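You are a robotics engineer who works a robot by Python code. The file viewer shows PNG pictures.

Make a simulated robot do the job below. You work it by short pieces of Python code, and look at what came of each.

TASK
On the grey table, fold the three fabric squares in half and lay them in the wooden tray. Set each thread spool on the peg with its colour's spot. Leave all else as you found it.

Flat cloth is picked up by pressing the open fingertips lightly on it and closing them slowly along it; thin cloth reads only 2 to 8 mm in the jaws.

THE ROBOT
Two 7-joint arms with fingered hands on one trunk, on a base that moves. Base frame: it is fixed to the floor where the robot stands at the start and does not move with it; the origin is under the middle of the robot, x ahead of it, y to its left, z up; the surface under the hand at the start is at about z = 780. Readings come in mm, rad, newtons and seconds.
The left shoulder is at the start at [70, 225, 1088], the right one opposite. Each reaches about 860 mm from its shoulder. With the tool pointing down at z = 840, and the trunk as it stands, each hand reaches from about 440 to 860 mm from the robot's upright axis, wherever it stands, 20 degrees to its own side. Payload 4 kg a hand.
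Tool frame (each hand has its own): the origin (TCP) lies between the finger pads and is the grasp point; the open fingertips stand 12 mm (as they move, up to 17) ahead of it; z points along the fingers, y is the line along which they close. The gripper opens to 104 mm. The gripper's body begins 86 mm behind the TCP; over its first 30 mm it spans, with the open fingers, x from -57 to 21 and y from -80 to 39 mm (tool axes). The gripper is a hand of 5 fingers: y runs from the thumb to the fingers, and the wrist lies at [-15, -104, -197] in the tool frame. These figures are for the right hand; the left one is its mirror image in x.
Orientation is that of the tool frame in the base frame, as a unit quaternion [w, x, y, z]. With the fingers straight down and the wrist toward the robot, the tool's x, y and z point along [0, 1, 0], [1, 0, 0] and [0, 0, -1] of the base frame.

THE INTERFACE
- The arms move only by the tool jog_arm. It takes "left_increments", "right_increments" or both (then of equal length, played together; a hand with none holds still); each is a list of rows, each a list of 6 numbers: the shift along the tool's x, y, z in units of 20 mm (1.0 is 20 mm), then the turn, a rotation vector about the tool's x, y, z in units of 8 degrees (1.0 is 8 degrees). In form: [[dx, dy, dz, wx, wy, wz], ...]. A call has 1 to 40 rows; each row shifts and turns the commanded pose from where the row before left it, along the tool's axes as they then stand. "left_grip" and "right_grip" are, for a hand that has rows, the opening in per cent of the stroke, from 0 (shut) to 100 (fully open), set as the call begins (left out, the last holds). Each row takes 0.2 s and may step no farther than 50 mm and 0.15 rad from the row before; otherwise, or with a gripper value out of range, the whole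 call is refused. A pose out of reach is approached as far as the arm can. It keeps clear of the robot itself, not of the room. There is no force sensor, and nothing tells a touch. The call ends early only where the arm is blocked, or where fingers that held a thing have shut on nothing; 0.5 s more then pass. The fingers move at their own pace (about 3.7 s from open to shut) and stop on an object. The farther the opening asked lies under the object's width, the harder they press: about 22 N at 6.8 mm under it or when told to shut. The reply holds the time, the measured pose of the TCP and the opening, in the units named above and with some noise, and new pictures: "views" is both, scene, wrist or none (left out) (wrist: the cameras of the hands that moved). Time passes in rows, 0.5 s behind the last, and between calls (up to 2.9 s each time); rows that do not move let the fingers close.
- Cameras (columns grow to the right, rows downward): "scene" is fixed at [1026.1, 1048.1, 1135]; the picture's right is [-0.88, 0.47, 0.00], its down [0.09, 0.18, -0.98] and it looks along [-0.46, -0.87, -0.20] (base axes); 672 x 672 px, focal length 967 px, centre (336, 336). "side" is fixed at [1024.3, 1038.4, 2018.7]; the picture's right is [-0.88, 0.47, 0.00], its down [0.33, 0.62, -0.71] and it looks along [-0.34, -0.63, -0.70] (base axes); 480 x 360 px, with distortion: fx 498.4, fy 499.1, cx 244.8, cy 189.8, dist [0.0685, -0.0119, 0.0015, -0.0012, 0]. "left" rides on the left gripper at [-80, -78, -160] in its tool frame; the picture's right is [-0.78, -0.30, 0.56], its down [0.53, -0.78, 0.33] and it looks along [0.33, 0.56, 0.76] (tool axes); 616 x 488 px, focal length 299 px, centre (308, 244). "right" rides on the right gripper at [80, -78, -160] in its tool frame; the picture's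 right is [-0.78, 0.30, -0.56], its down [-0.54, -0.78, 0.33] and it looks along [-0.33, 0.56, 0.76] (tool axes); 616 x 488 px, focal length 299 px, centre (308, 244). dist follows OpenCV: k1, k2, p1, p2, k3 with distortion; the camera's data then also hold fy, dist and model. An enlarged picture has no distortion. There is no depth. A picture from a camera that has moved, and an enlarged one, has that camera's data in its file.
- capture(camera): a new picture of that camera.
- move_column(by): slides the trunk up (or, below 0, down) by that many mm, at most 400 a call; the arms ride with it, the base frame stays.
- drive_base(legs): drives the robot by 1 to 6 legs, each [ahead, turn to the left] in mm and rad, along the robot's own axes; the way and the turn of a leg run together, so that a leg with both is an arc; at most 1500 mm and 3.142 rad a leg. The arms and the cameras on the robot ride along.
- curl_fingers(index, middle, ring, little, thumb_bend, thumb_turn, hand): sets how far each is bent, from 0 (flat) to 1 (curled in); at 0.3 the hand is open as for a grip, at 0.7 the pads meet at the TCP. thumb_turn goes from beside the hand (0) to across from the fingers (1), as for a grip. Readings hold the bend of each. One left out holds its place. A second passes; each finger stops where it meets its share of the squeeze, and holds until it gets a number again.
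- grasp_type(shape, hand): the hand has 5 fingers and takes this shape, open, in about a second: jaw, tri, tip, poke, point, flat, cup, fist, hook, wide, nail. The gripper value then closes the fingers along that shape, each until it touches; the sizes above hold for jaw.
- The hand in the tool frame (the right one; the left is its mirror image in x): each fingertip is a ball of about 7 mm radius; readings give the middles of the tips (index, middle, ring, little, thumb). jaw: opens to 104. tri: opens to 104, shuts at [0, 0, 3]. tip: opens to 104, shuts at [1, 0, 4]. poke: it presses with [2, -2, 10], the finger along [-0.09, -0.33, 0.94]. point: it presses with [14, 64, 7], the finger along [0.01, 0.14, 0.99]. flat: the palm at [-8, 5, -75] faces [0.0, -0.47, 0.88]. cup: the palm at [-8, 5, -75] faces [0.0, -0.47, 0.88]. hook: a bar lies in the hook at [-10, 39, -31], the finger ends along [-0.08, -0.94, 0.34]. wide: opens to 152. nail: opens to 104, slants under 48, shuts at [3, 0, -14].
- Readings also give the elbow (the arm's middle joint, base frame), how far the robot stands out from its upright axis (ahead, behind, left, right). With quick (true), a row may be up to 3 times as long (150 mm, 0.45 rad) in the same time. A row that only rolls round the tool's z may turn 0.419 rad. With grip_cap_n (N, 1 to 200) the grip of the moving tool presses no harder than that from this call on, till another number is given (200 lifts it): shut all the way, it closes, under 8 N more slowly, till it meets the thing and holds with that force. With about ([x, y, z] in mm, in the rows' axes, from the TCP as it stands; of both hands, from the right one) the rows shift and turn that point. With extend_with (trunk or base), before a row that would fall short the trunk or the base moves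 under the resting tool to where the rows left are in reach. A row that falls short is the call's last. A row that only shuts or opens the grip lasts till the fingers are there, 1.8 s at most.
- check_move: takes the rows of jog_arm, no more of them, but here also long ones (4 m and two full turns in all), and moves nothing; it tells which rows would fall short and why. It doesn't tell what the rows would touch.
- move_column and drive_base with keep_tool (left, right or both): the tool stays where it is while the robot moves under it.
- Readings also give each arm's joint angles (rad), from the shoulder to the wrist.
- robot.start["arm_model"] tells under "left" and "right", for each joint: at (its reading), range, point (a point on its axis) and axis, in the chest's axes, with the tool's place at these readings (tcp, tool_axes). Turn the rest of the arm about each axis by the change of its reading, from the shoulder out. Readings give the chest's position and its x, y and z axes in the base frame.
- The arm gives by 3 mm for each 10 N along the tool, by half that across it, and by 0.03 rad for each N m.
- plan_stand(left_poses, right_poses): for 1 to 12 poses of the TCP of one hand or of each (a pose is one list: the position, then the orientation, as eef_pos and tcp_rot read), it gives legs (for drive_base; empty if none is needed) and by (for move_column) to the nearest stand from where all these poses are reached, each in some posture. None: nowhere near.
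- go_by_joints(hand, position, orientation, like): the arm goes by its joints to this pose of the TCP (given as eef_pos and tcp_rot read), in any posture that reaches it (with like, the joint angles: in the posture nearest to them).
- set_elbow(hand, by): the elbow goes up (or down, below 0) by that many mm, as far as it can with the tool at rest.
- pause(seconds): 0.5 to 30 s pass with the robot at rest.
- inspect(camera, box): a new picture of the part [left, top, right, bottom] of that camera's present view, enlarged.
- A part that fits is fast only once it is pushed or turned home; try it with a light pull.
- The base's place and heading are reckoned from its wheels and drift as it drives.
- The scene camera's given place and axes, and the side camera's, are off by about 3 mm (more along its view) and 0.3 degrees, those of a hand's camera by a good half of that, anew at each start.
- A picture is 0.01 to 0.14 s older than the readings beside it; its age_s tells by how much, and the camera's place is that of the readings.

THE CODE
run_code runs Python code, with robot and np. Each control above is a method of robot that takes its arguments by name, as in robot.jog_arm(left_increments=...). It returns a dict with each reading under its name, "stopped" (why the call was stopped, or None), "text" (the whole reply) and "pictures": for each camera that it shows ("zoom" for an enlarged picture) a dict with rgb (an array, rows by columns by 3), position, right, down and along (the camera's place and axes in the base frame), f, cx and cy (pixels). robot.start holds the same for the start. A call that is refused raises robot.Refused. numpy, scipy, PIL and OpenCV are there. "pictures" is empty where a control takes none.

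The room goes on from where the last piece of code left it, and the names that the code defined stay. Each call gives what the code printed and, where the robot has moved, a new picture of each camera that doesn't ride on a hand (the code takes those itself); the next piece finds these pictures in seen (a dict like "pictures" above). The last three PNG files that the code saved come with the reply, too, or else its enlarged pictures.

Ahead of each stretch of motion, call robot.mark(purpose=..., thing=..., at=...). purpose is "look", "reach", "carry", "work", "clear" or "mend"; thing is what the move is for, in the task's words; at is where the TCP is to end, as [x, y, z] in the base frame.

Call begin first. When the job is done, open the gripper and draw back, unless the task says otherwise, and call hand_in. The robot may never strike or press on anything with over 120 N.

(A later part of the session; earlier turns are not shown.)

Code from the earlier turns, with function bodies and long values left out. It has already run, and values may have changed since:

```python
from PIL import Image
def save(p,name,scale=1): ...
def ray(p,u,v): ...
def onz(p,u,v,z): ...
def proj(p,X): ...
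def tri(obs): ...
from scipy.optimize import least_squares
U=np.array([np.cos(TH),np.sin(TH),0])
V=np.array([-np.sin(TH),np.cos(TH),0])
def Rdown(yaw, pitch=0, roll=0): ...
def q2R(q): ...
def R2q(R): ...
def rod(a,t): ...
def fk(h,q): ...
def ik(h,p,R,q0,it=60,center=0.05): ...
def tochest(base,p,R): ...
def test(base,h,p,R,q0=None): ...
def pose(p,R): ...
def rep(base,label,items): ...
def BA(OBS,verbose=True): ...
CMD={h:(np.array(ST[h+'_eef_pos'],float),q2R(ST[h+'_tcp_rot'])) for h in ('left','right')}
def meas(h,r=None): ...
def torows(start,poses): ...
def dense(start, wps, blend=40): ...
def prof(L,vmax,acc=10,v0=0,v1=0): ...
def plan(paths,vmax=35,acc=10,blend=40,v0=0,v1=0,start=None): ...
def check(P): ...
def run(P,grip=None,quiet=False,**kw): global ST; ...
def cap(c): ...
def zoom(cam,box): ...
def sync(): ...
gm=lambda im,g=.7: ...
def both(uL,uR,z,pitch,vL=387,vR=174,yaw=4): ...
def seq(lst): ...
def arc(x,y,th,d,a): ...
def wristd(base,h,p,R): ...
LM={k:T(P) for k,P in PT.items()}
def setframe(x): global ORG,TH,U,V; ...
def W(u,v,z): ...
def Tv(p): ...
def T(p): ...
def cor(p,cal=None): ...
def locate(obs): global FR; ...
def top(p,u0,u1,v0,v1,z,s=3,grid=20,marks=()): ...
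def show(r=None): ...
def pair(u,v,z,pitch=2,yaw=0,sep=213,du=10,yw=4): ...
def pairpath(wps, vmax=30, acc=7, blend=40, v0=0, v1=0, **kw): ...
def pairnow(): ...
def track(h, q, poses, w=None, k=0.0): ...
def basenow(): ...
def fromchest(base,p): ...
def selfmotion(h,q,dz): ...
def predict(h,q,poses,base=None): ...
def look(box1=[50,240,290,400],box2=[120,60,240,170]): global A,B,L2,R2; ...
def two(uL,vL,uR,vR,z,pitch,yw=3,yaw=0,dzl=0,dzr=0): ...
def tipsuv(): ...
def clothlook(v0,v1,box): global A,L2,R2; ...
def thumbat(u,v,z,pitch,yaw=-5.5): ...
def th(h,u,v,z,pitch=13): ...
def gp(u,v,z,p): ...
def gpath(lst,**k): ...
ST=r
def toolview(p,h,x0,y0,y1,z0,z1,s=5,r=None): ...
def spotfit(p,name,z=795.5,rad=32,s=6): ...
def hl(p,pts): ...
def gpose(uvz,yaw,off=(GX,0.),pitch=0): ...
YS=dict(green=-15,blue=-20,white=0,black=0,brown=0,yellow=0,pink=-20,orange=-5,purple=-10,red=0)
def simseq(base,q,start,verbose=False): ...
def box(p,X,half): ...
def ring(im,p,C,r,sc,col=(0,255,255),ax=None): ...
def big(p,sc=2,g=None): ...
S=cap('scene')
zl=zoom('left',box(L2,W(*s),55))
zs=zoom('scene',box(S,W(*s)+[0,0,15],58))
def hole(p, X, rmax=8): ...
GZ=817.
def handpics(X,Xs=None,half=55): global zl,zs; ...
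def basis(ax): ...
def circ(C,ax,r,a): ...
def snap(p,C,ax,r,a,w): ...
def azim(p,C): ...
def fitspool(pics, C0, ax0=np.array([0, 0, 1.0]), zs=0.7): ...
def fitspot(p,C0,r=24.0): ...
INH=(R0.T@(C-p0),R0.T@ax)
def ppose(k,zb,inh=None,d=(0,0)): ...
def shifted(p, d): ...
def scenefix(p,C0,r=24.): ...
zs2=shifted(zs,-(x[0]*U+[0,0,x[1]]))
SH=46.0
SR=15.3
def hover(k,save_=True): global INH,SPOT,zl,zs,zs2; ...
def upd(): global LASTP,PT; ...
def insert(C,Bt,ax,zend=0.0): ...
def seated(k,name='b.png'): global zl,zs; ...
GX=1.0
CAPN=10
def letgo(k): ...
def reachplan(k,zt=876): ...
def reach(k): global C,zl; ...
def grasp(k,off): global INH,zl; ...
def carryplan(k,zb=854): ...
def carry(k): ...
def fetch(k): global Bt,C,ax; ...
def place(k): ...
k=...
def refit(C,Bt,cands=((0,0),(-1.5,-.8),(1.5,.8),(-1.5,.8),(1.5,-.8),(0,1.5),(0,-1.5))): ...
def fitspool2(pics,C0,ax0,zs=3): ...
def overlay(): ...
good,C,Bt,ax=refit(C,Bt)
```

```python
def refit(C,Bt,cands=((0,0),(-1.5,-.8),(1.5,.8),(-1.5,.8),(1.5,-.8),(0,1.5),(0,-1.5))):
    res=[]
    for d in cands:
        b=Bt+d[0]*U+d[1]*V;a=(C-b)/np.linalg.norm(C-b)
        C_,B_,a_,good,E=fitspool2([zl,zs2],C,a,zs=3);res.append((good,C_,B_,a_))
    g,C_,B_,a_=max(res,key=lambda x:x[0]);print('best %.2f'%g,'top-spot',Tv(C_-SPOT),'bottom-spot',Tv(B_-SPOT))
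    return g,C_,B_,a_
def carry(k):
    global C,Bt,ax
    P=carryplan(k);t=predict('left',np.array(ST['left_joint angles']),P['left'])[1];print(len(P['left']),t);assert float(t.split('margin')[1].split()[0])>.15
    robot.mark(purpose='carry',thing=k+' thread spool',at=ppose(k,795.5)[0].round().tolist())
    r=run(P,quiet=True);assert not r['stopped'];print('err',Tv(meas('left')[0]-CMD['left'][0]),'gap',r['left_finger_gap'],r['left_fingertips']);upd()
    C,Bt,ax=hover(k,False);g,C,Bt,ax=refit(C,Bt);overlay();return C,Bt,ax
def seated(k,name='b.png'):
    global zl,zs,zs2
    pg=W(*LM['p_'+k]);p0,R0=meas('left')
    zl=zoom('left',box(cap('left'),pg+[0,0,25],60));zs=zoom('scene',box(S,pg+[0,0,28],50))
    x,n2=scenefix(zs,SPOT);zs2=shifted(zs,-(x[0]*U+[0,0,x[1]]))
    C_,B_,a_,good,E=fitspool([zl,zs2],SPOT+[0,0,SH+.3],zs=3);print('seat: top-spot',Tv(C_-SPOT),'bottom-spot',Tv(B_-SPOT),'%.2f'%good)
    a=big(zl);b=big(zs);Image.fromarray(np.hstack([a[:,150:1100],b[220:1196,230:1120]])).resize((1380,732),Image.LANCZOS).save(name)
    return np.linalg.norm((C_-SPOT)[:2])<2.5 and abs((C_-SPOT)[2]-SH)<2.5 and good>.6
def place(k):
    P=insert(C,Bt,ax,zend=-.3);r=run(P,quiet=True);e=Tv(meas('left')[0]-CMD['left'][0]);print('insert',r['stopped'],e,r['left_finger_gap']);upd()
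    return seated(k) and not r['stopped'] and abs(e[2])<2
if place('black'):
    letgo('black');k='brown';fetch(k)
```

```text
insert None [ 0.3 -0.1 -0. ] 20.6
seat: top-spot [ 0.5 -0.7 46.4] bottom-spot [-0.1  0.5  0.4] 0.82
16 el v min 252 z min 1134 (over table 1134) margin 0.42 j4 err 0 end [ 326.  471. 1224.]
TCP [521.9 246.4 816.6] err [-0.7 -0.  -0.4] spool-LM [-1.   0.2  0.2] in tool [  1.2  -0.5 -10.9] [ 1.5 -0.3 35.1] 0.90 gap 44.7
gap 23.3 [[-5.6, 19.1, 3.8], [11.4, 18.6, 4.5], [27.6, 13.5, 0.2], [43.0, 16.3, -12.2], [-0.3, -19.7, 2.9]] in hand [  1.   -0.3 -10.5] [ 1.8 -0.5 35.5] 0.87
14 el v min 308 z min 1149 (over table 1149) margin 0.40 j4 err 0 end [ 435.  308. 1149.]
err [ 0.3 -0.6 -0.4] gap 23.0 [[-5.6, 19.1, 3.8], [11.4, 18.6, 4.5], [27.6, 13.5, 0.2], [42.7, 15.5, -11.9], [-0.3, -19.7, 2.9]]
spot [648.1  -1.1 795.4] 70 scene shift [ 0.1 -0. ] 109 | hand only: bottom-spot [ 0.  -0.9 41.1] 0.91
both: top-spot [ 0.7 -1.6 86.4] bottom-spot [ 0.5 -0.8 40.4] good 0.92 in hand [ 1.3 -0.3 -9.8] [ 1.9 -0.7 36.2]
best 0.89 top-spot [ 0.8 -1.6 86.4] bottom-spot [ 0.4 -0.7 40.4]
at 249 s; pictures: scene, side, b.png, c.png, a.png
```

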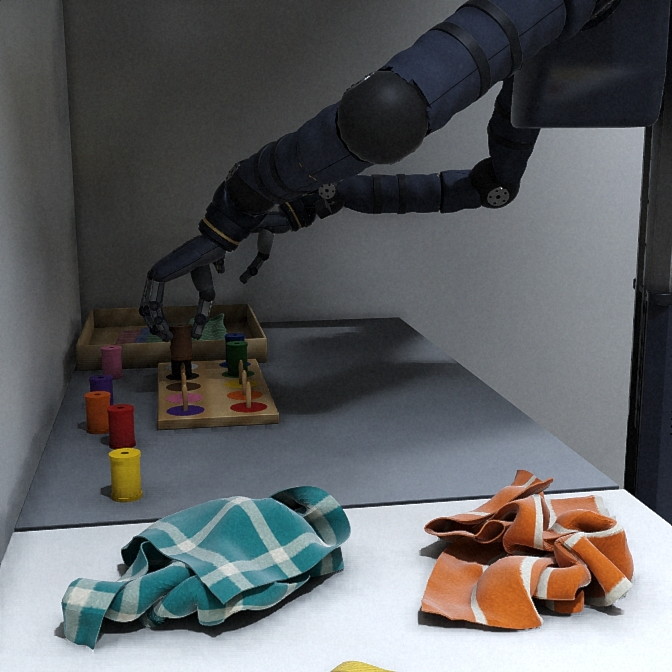

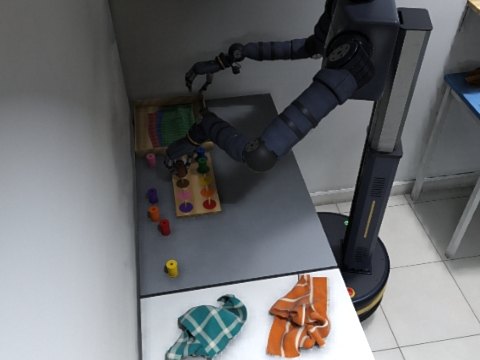

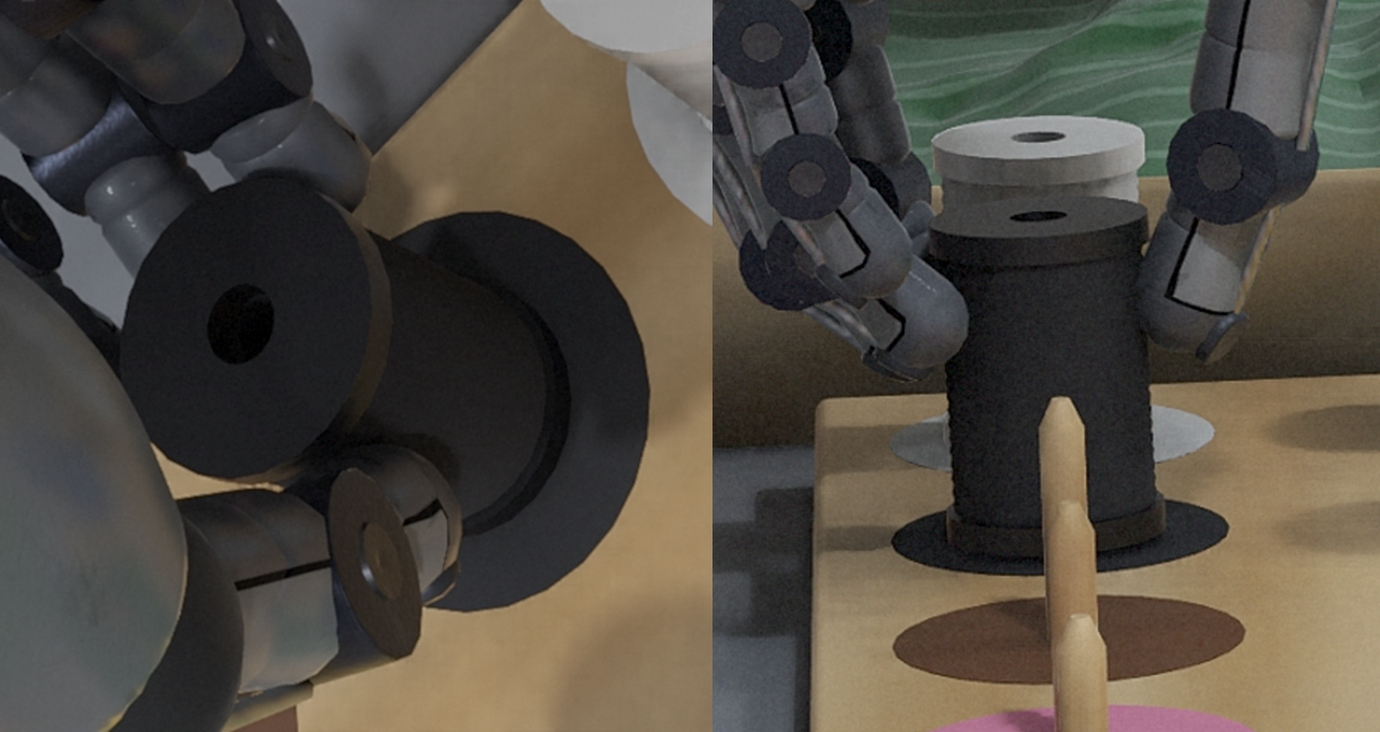

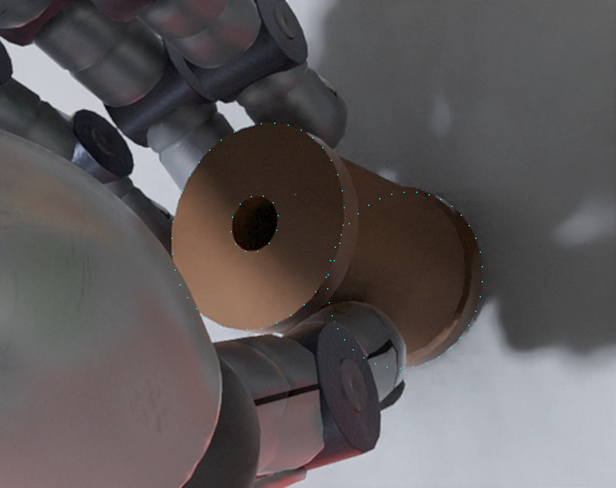

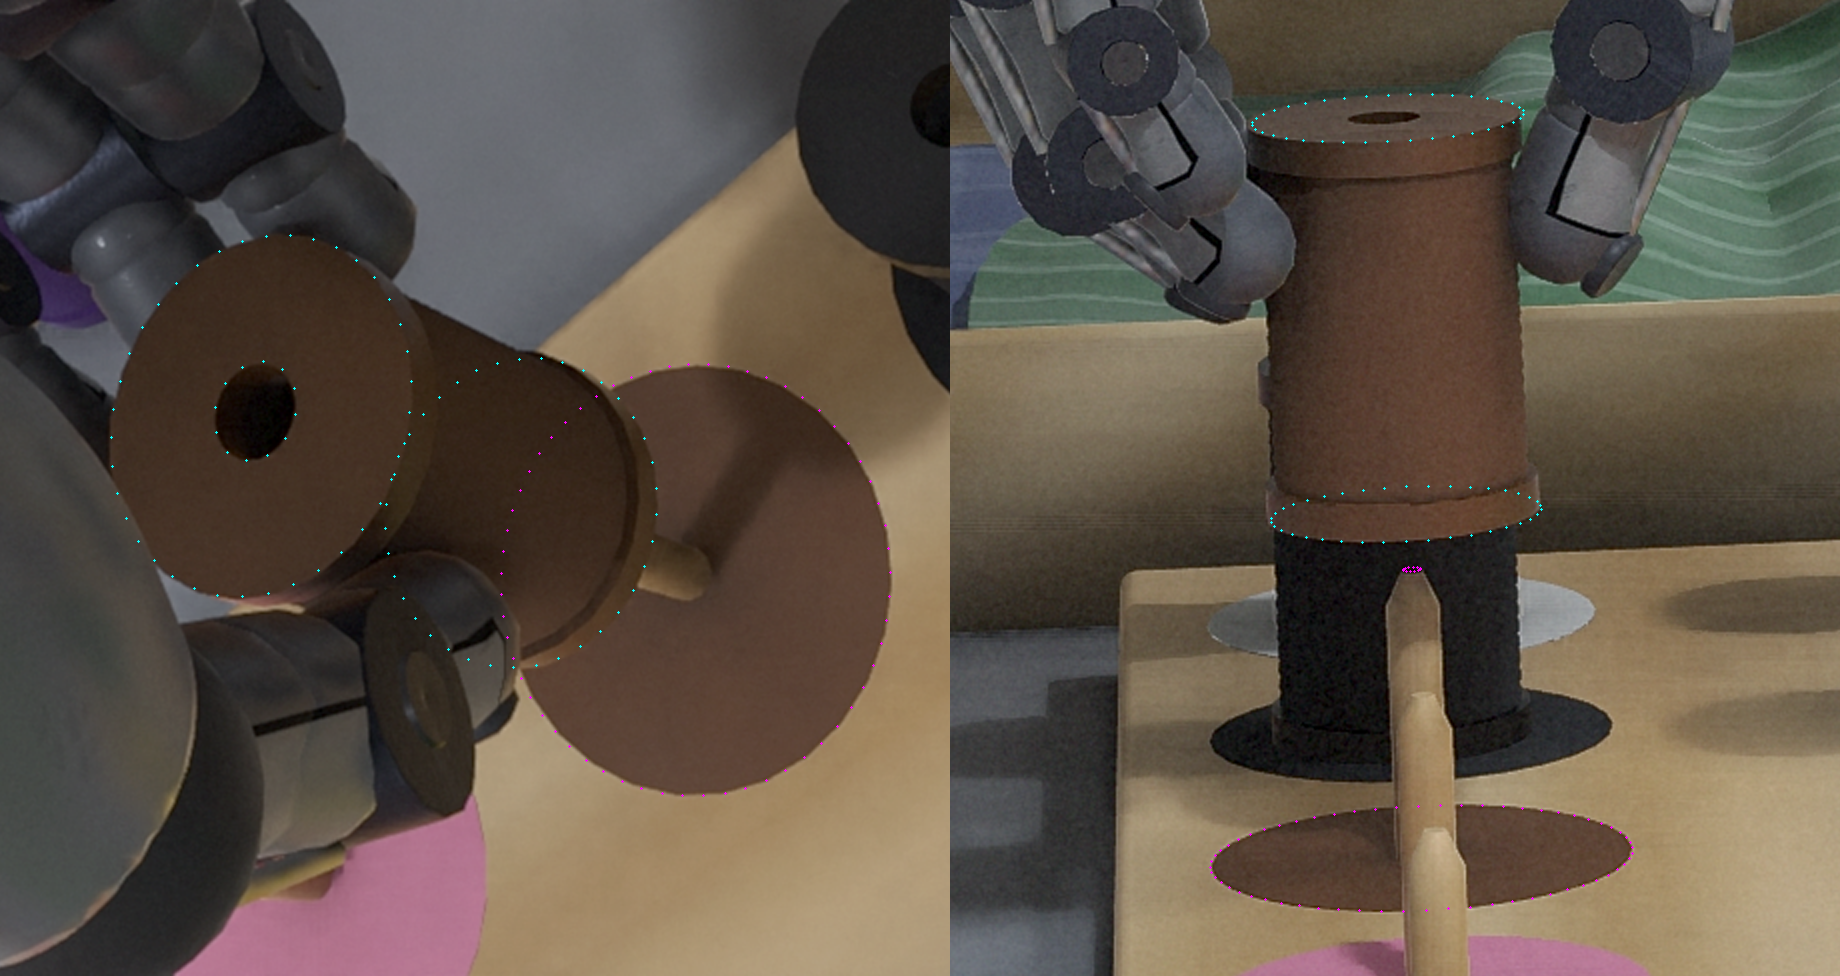

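```python
if place('brown'):
    letgo('brown');k='yellow';fetch(k)
```

```text
insert None [-0.2  0.4 -0. ] 21.8
seat: top-spot [-0.7  0.1 45.8] bottom-spot [-0.4  0.3 -0.2] 0.82
17 el v min 299 z min 1140 (over table 1140) margin 0.85 j4 err 0 end [ 375.  435. 1213.]
TCP [712.7 372.1 816.9] err [ 0.1  0.5 -0.1] spool-LM [-0.4  0.2  0.3] in tool [  0.8  -0.9 -10.6] [ 1.1 -0.5 35.4] 0.91 gap 42.8
gap 25.7 [[-5.8, 19.5, 3.8], [11.4, 18.6, 2.8], [28.2, 15.2, 0.7], [42.7, 17.0, -11.4], [-0.4, -19.9, 2.4]] in hand [  0.6   0.9 -11.2] [ 0.8  0.4 34.8] 0.89
17 el v min 329 z min 1142 (over table 1142) margin 0.61 j4 err 0 end [ 419.  329. 1142.]
err [ 0.2 -0.7 -0.3] gap 21.8 [[-5.8, 19.5, 3.8], [11.5, 19.7, 4.5], [28.2, 12.9, 1.2], [42.9, 15.7, -12.3], [-0.3, -21.4, 2.9]]
spot [568.4  -1.2 795.5] 62 scene shift [ 0.2 -0. ] 103 | hand only: bottom-spot [-0.4 -1.  40.3] 0.96
both: top-spot [-0.1 -0.8 85.6] bottom-spot [ 0.1 -0.9 39.6] good 0.96 in hand [ 0.8 -0.2 -9.5] [ 0.6  0.1 36.5]
best 0.92 top-spot [-0.  -0.8 85.5] bottom-spot [ 0.  -0.9 39.5]
at 261 s; pictures: scene, side, b.png, c.png, a.png
```

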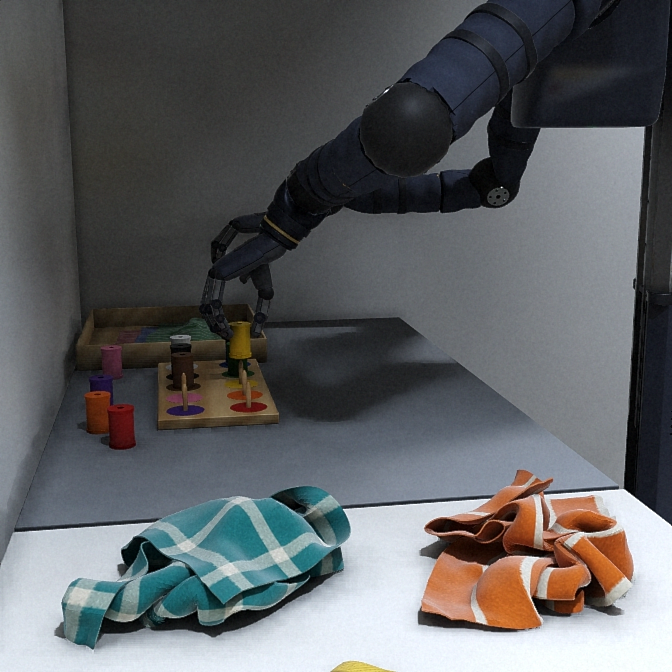

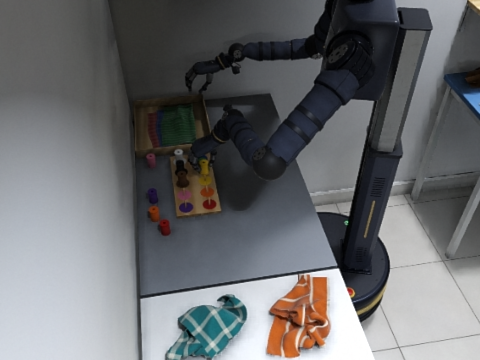

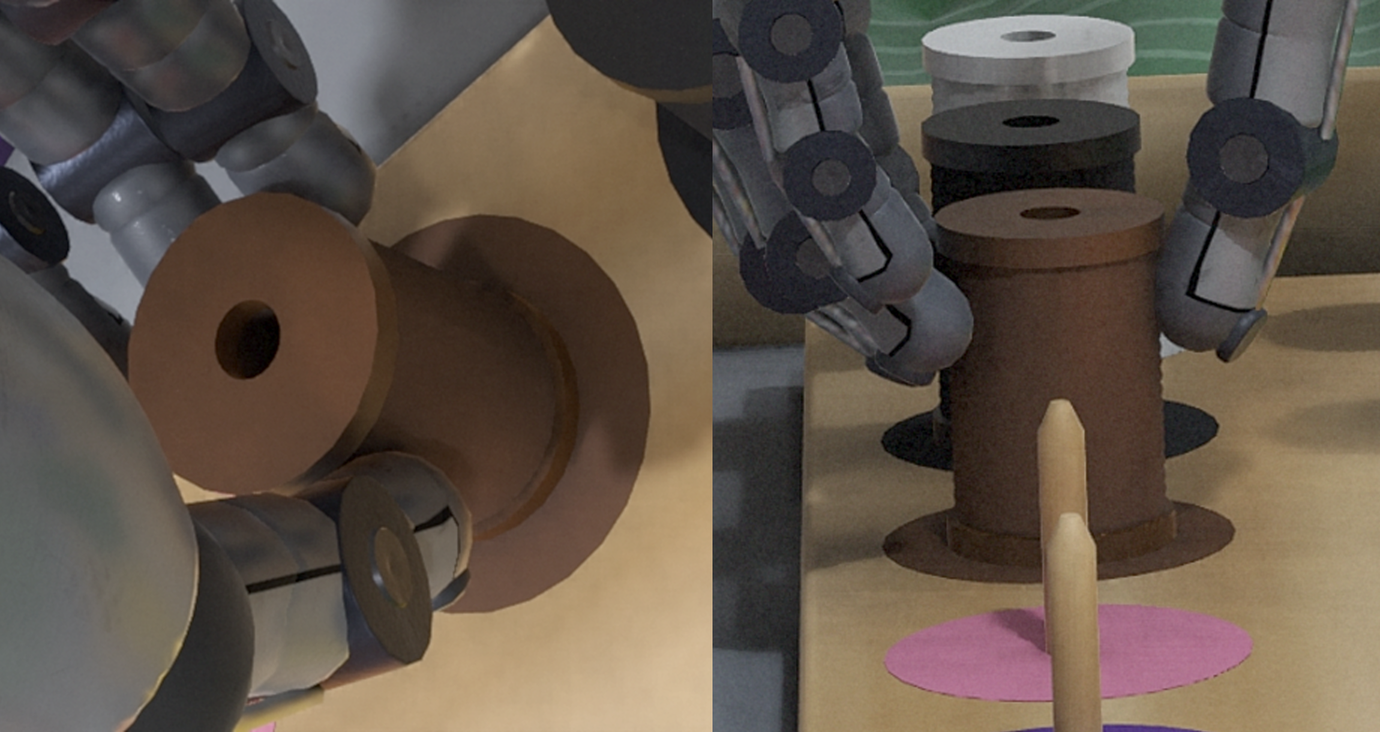

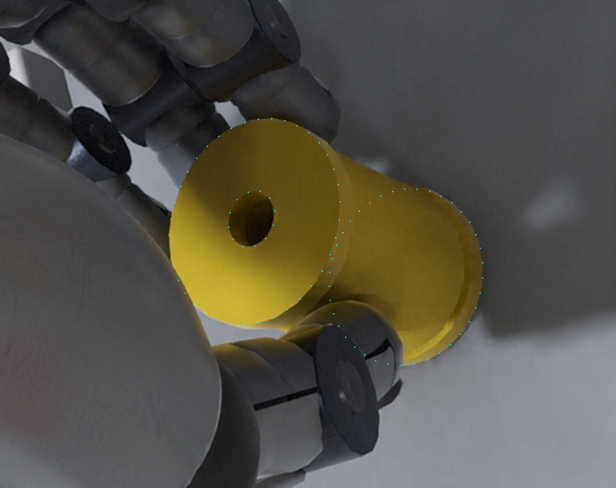

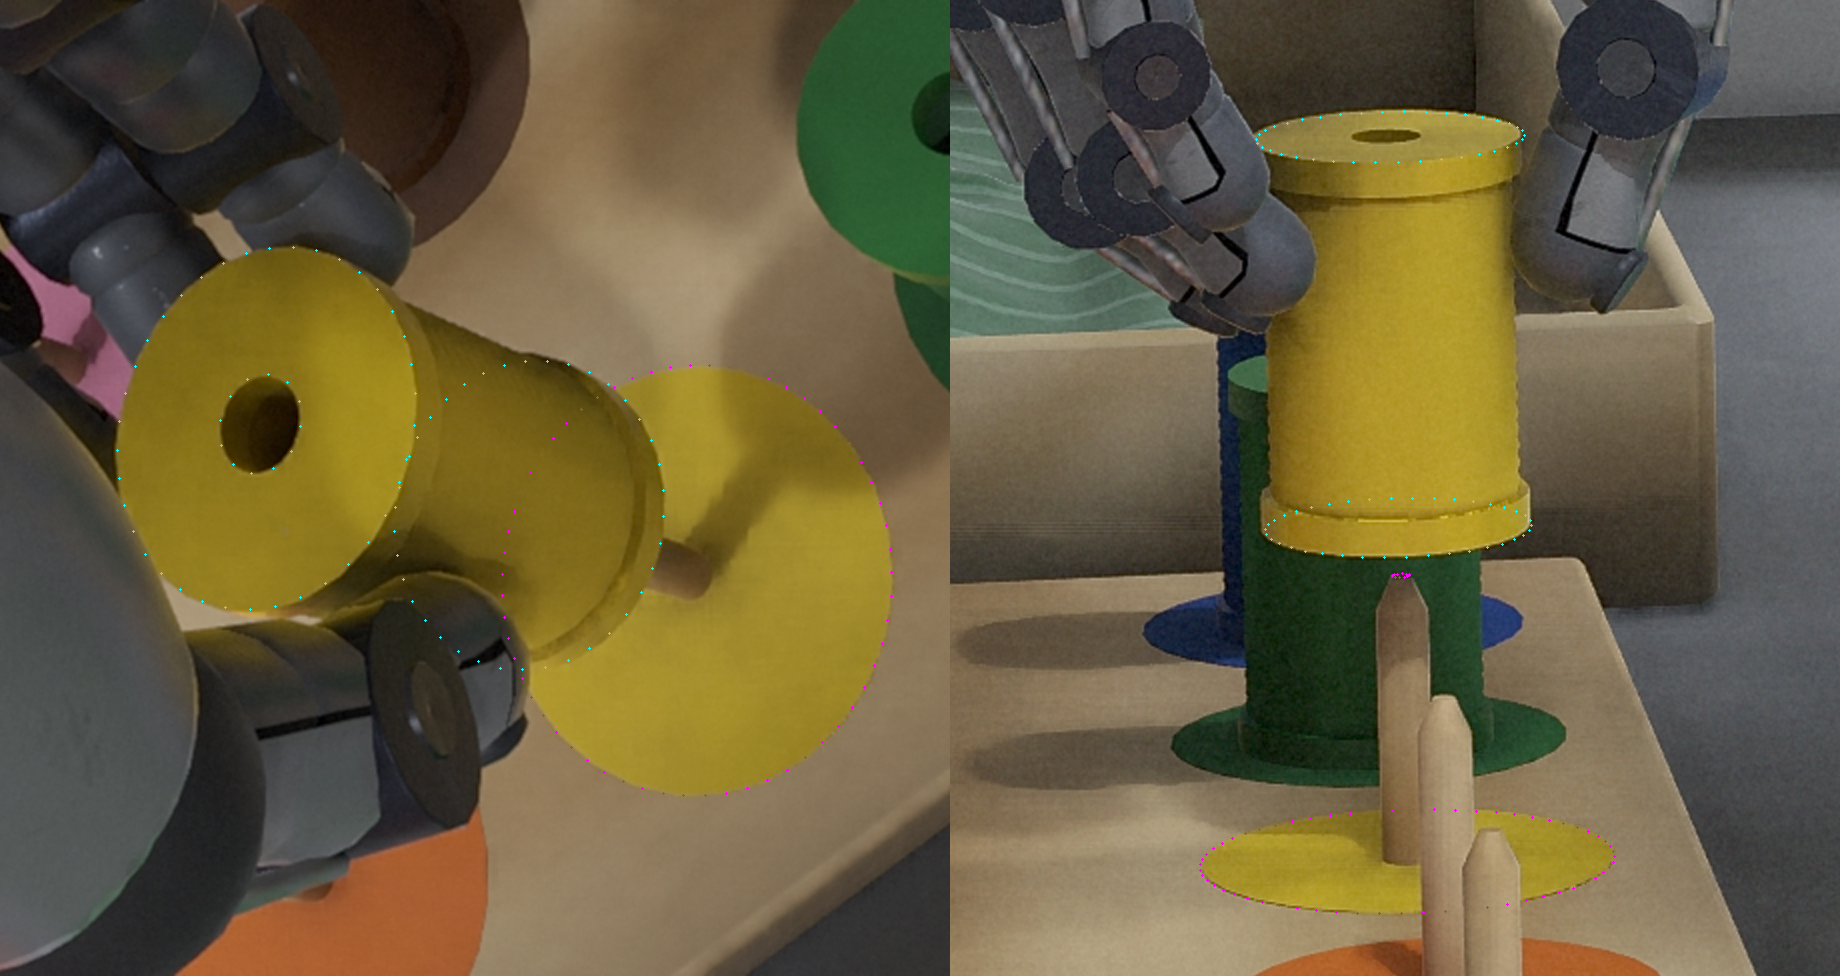

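```python
if place('yellow'):
    t=check(reachplan('pink')[0]);print(t.split('\n')[0])
    if t.startswith('every row'):
        letgo('yellow');k='pink';fetch(k)
```

```text
insert None [-0.1  0.1  0.3] 21.8
seat: top-spot [-0.3  0.5 46. ] bottom-spot [-0.3  0.6 -0. ] 0.88
every row is in reach
13 el v min 99 z min 1128 (over table 1128) margin 0.42 j4 err 0 end [ 445.   99. 1151.]
TCP [ 750.6 -132.6  816.5] err [-0.1 -0.8 -0.5] spool-LM [ 1.2 -0.5 -1.5] in tool [ 1.7  0.9 -9.3] [ 3.6  1.8 36.7] 0.85 gap 44.9
gap 24.5 [[-6.3, 19.8, 4.1], [11.0, 18.3, 4.2], [28.5, 14.5, 0.5], [42.5, 15.6, -12.2], [-0.3, -19.2, 2.8]] in hand [ 2.2  1.3 -9. ] [ 3.2  2.2 37. ] 0.90
12 el v min 102 z min 1152 (over table 1152) margin 0.45 j2 err 0 end [ 422.  356. 1170.]
err [-0.1  0.4 -0.1] gap 23.1 [[-5.9, 19.0, 3.8], [11.0, 18.3, 4.2], [28.5, 14.5, 0.5], [42.5, 15.6, -12.2], [0.0, -20.6, 2.7]]
spot [648.2  59.1 795.5] 66 scene shift [-0.1  0.2] 105 | hand only: bottom-spot [-3.4 -2.1 43.6] 0.93
both: top-spot [-2.9 -1.8 89.1] bottom-spot [-3.1 -2.  43.1] good 0.88 in hand [  1.2  -0.4 -10.6] [ 0.7 -0.5 35.4]
best 0.82 top-spot [-2.8 -1.8 89.1] bottom-spot [-3.1 -2.  43.1]
at 271 s; pictures: scene, side, b.png, c.png, a.png
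```

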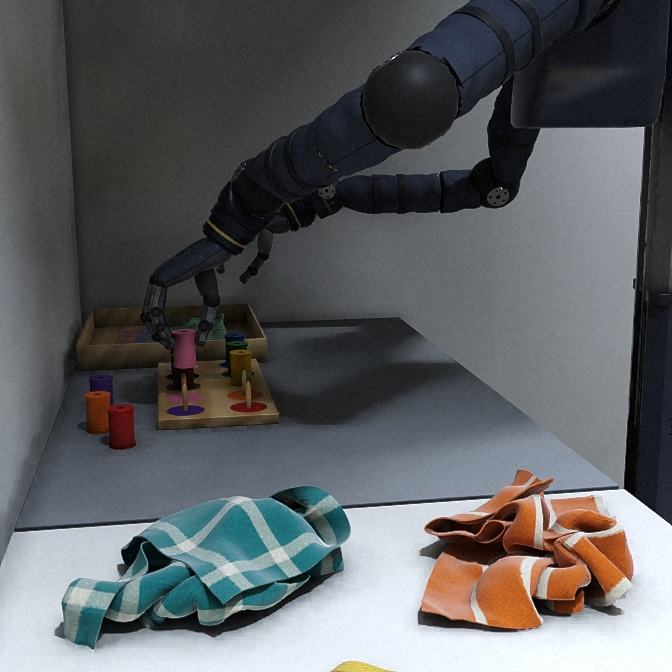

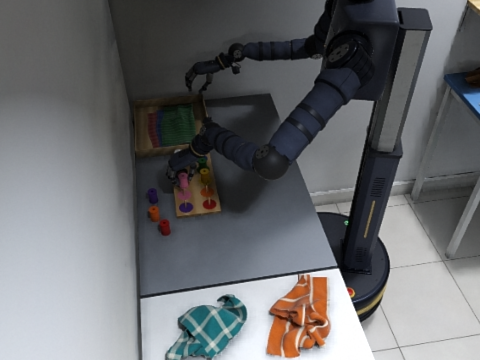

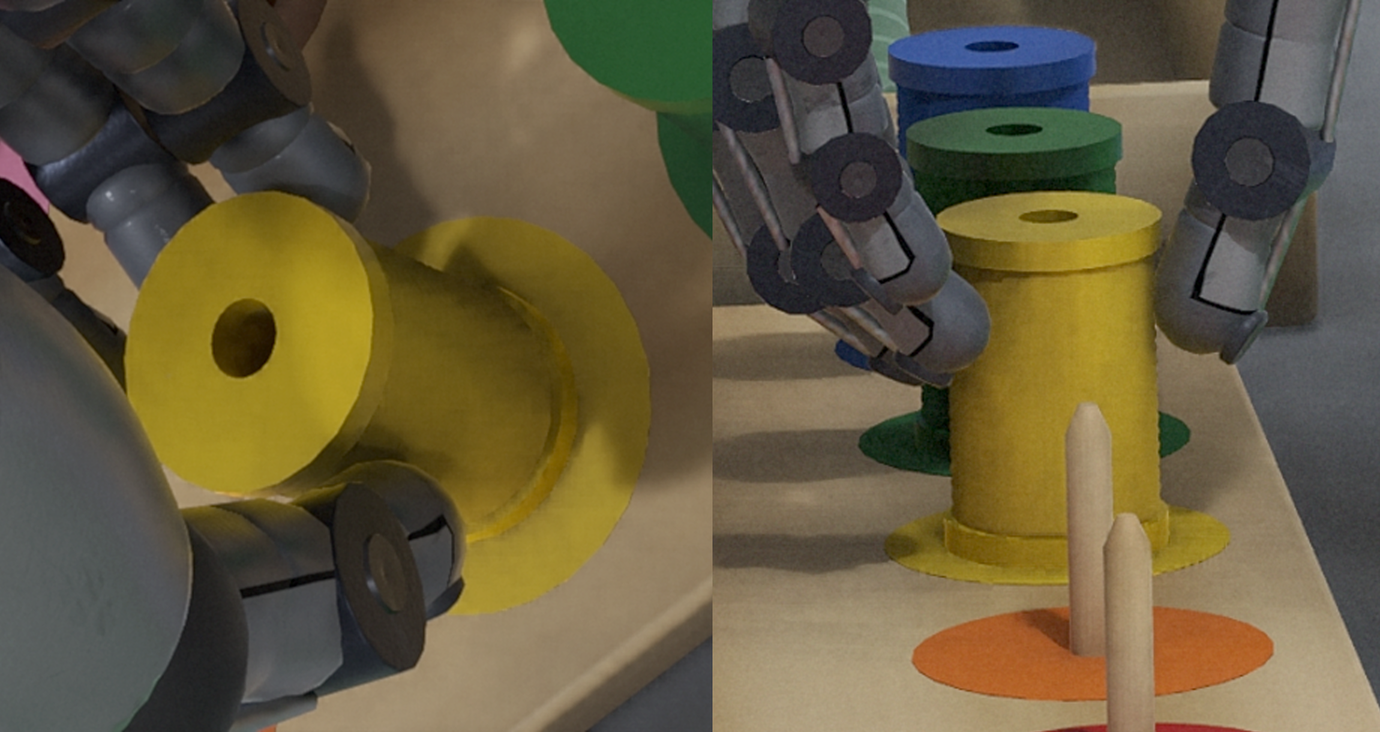

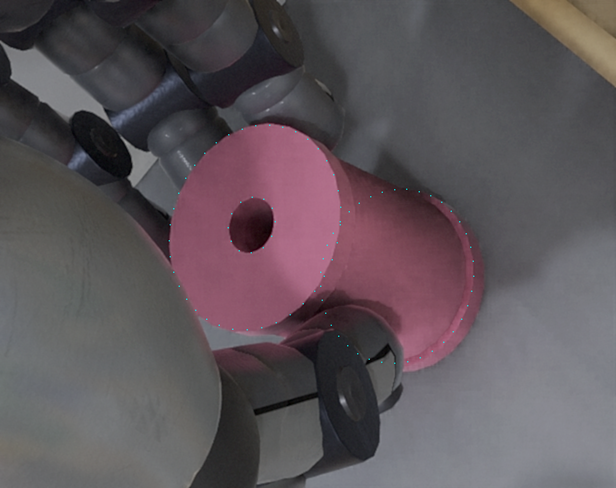

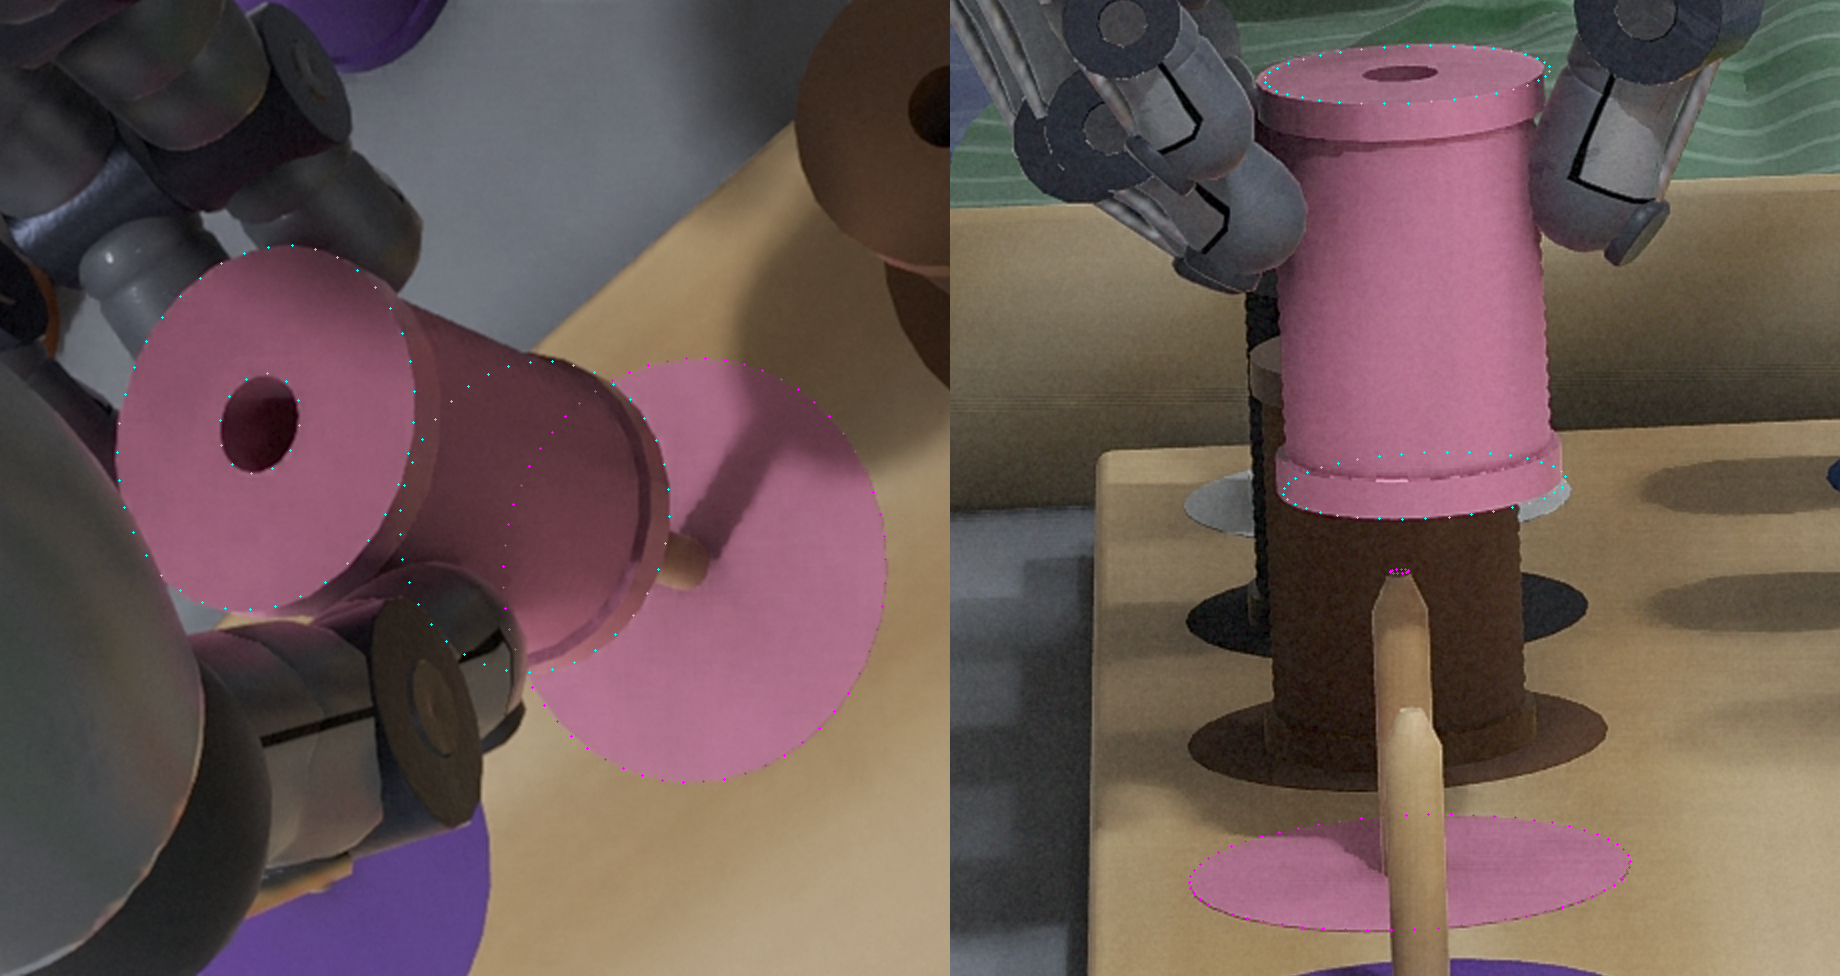

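```python
NOM=(np.array([1.3,-.4,-10.1]),np.array([0,0,-1.]))
def fetch(k):
    global C,Bt,ax,INH
    off,good=reach(k)
    if not(abs(off[0]-GX)<4 and abs(off[1])<4 and good>.6): Image.fromarray(big(zl)).save('c.png');print('CHECK');return
    if np.hypot(off[0]-GX,off[1]+.3)<2.2: off=np.array([GX,-.3])
    good,tilt=grasp(k,off)
    if not(good>.6 and tilt<5 and 18<ST['left_finger_gap']<30): print('CHECK',tilt);return
    INH=NOM
    C,Bt,ax=carry(k)
C=C+.3*U;Bt=Bt+.3*U
if place('pink'):
    letgo('pink');k='orange';fetch(k)
```

```text
insert None [-0.4  0.   0.4] 21.9
seat: top-spot [-0.2 -0.6 45.8] bottom-spot [-0.6 -0.4 -0.2] 0.91
11 el v min 328 z min 1154 (over table 1154) margin 0.86 j4 err 0 end [ 434.  328. 1162.]
TCP [753.8 137.9 816.7] err [-0.1 -0.5 -0.3] spool-LM [-0.3 -0.5  0.3] in tool [  1.   -0.5 -10.9] [ 1.5 -0.2 35.1] 0.91 gap 44.4
gap 28.2 [[-5.7, 22.5, 3.1], [10.9, 20.6, 3.1], [28.5, 15.8, 1.2], [43.7, 19.7, -12.1], [0.4, -16.1, 2.0]] in hand [  0.5   2.5 -11.9] [ 0.1  0.2 34.1] 0.90
12 el v min 330 z min 1160 (over table 1160) margin 0.56 j4 err 0 end [ 400.  376. 1160.]
err [-0.3  0.2 -0.1] gap 27.9 [[-5.7, 22.5, 3.1], [10.9, 20.6, 3.1], [28.5, 15.8, 1.2], [43.7, 19.7, -12.1], [0.4, -16.1, 2.0]]
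spot [568.3  58.8 795.5] 65 scene shift [0.2 0.1] 108 | hand only: bottom-spot [-0.4 -2.6 47.4] 0.78
both: top-spot [ 1.  -2.7 91.5] bottom-spot [-0.  -2.2 45.5] good 0.59 in hand [ -1.1   1.  -14.2] [-0.7 -0.  31.8]
best 0.60 top-spot [ 0.3 -3.  91. ] bottom-spot [ 2.6 -0.6 45.1]
at 281 s; pictures: scene, side, b.png, c.png, a.png
```

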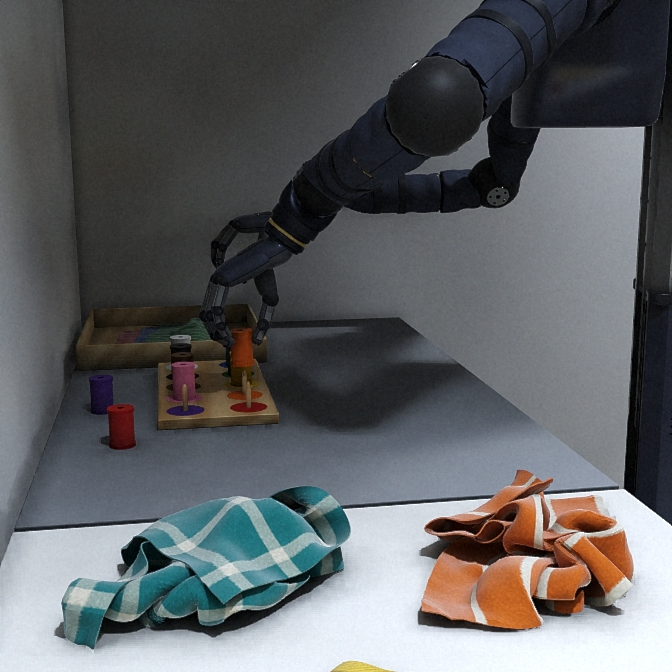

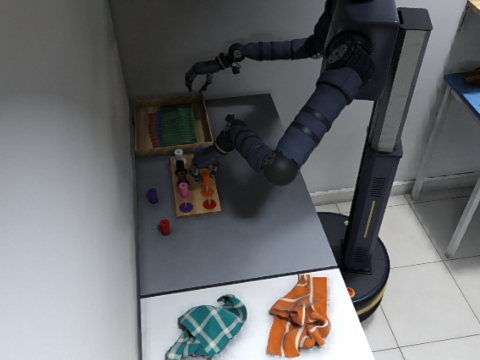

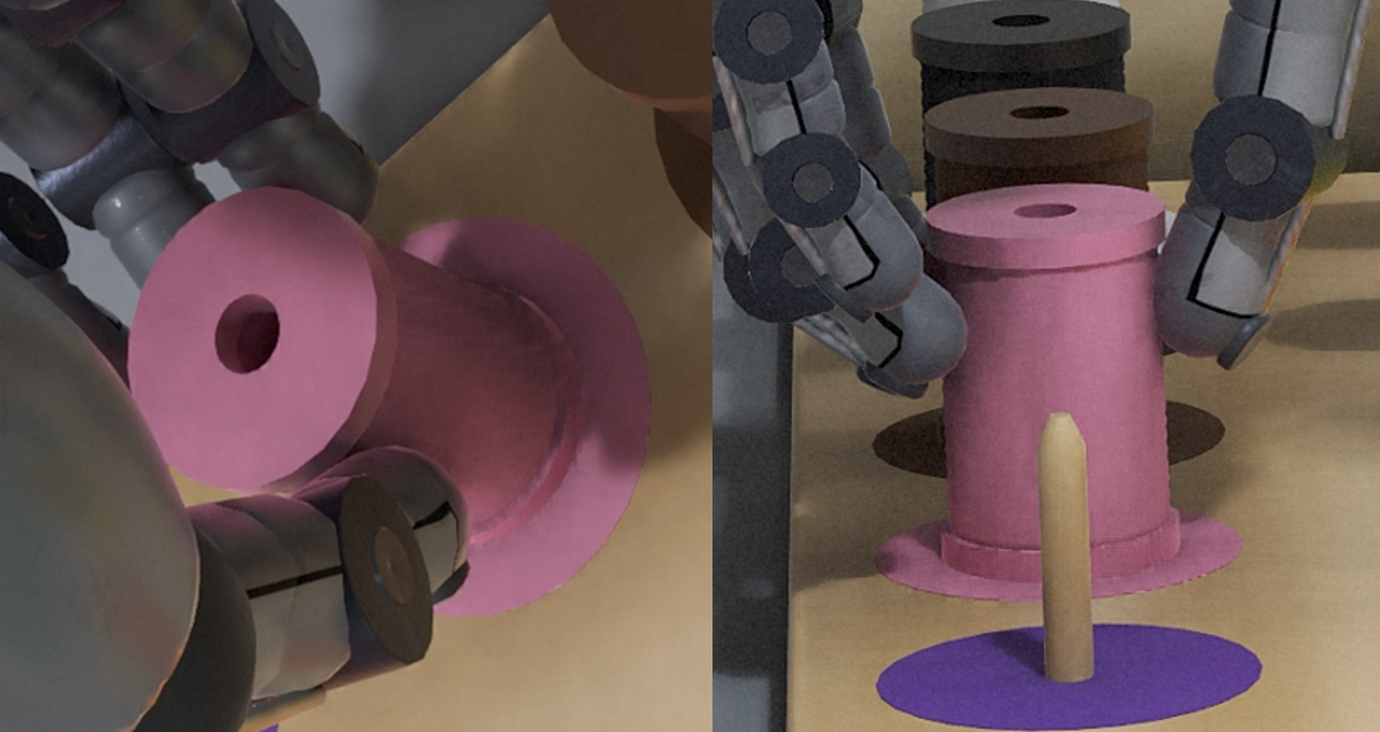

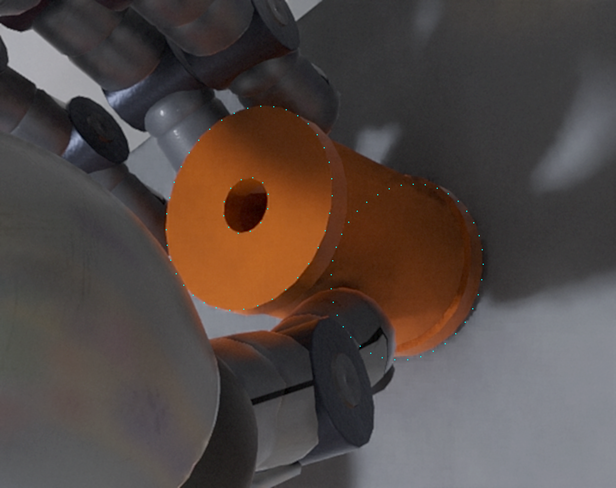

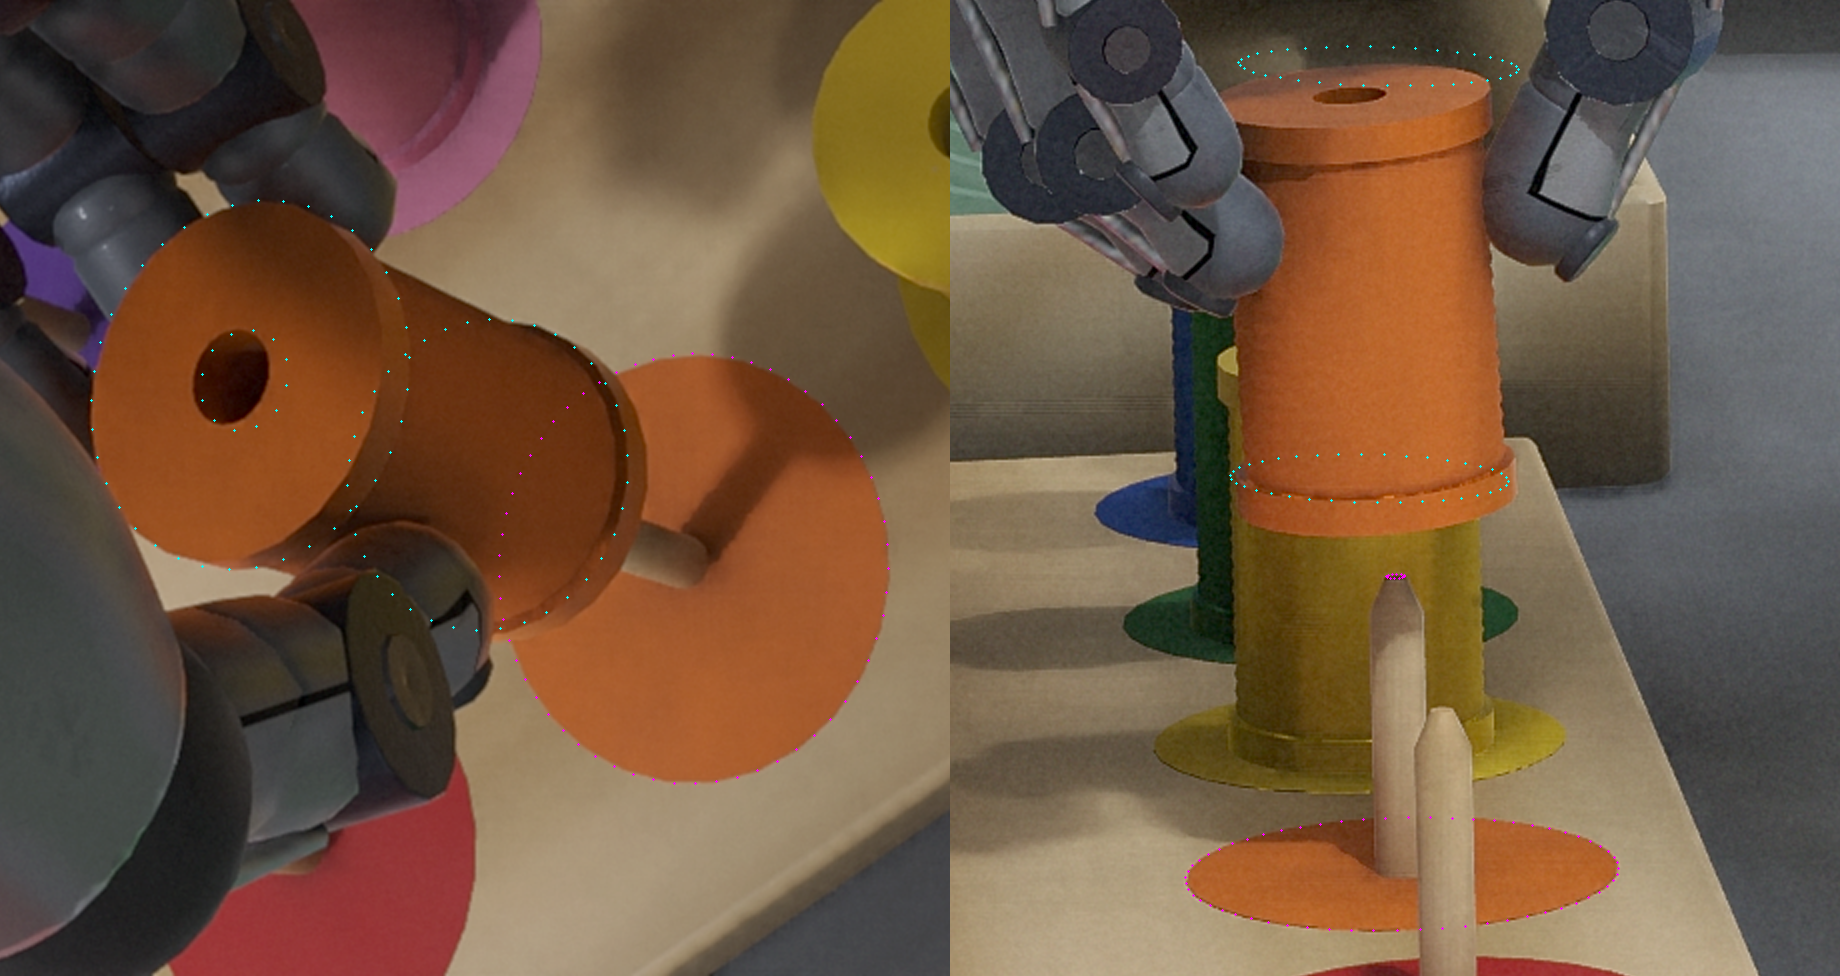

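```python
print(k); show()
tp=np.array([.5,2.5,-11.5]);bt=np.array([.1,.4,34.4]);INH=(tp,(tp-bt)/np.linalg.norm(tp-bt))
C,Bt,ax=hover(k,False);g,C,Bt,ax=refit(C,Bt);overlay()
```

```text
orange
left uvz [568.5  57.3 872.8] err [-0.1  0.1 -0. ] rot err [-0.1  0.1  0.1] gap 27.9 elbow [ 400.7  376.3 1161. ] q [0.76, 0.87, -1.42, 1.92, 0.25, -1.18, 1.48]
right uvz [ 547.9 -441.   890.9] err [-0.1 -0.2  0.9] rot err [-0.3 -0.1 -0.1] gap 29.6 elbow [  64.2 -414.3 1048. ] q [0.2, 0.54, -0.26, 1.48, 0.9, -0.5, -0.38]
t 281.3 stopped None base [39.7, -13.4, -0.619] chest [41.6, -12.5, 1323.7]
spot [568.3  58.8 795.5] 68 scene shift [0.2 0.1] 110 | hand only: bottom-spot [ 1.1 -1.5 42.5] 0.97
both: top-spot [ 3.1 -0.8 88.2] bottom-spot [ 1.4 -1.4 42.2] good 0.91 in hand [  1.1   2.8 -10.9] [ 0.3  1.3 35.1]
best 0.87 top-spot [ 3.2 -0.8 88.2] bottom-spot [ 1.5 -1.4 42.2]
at 281 s; pictures: a.png
```

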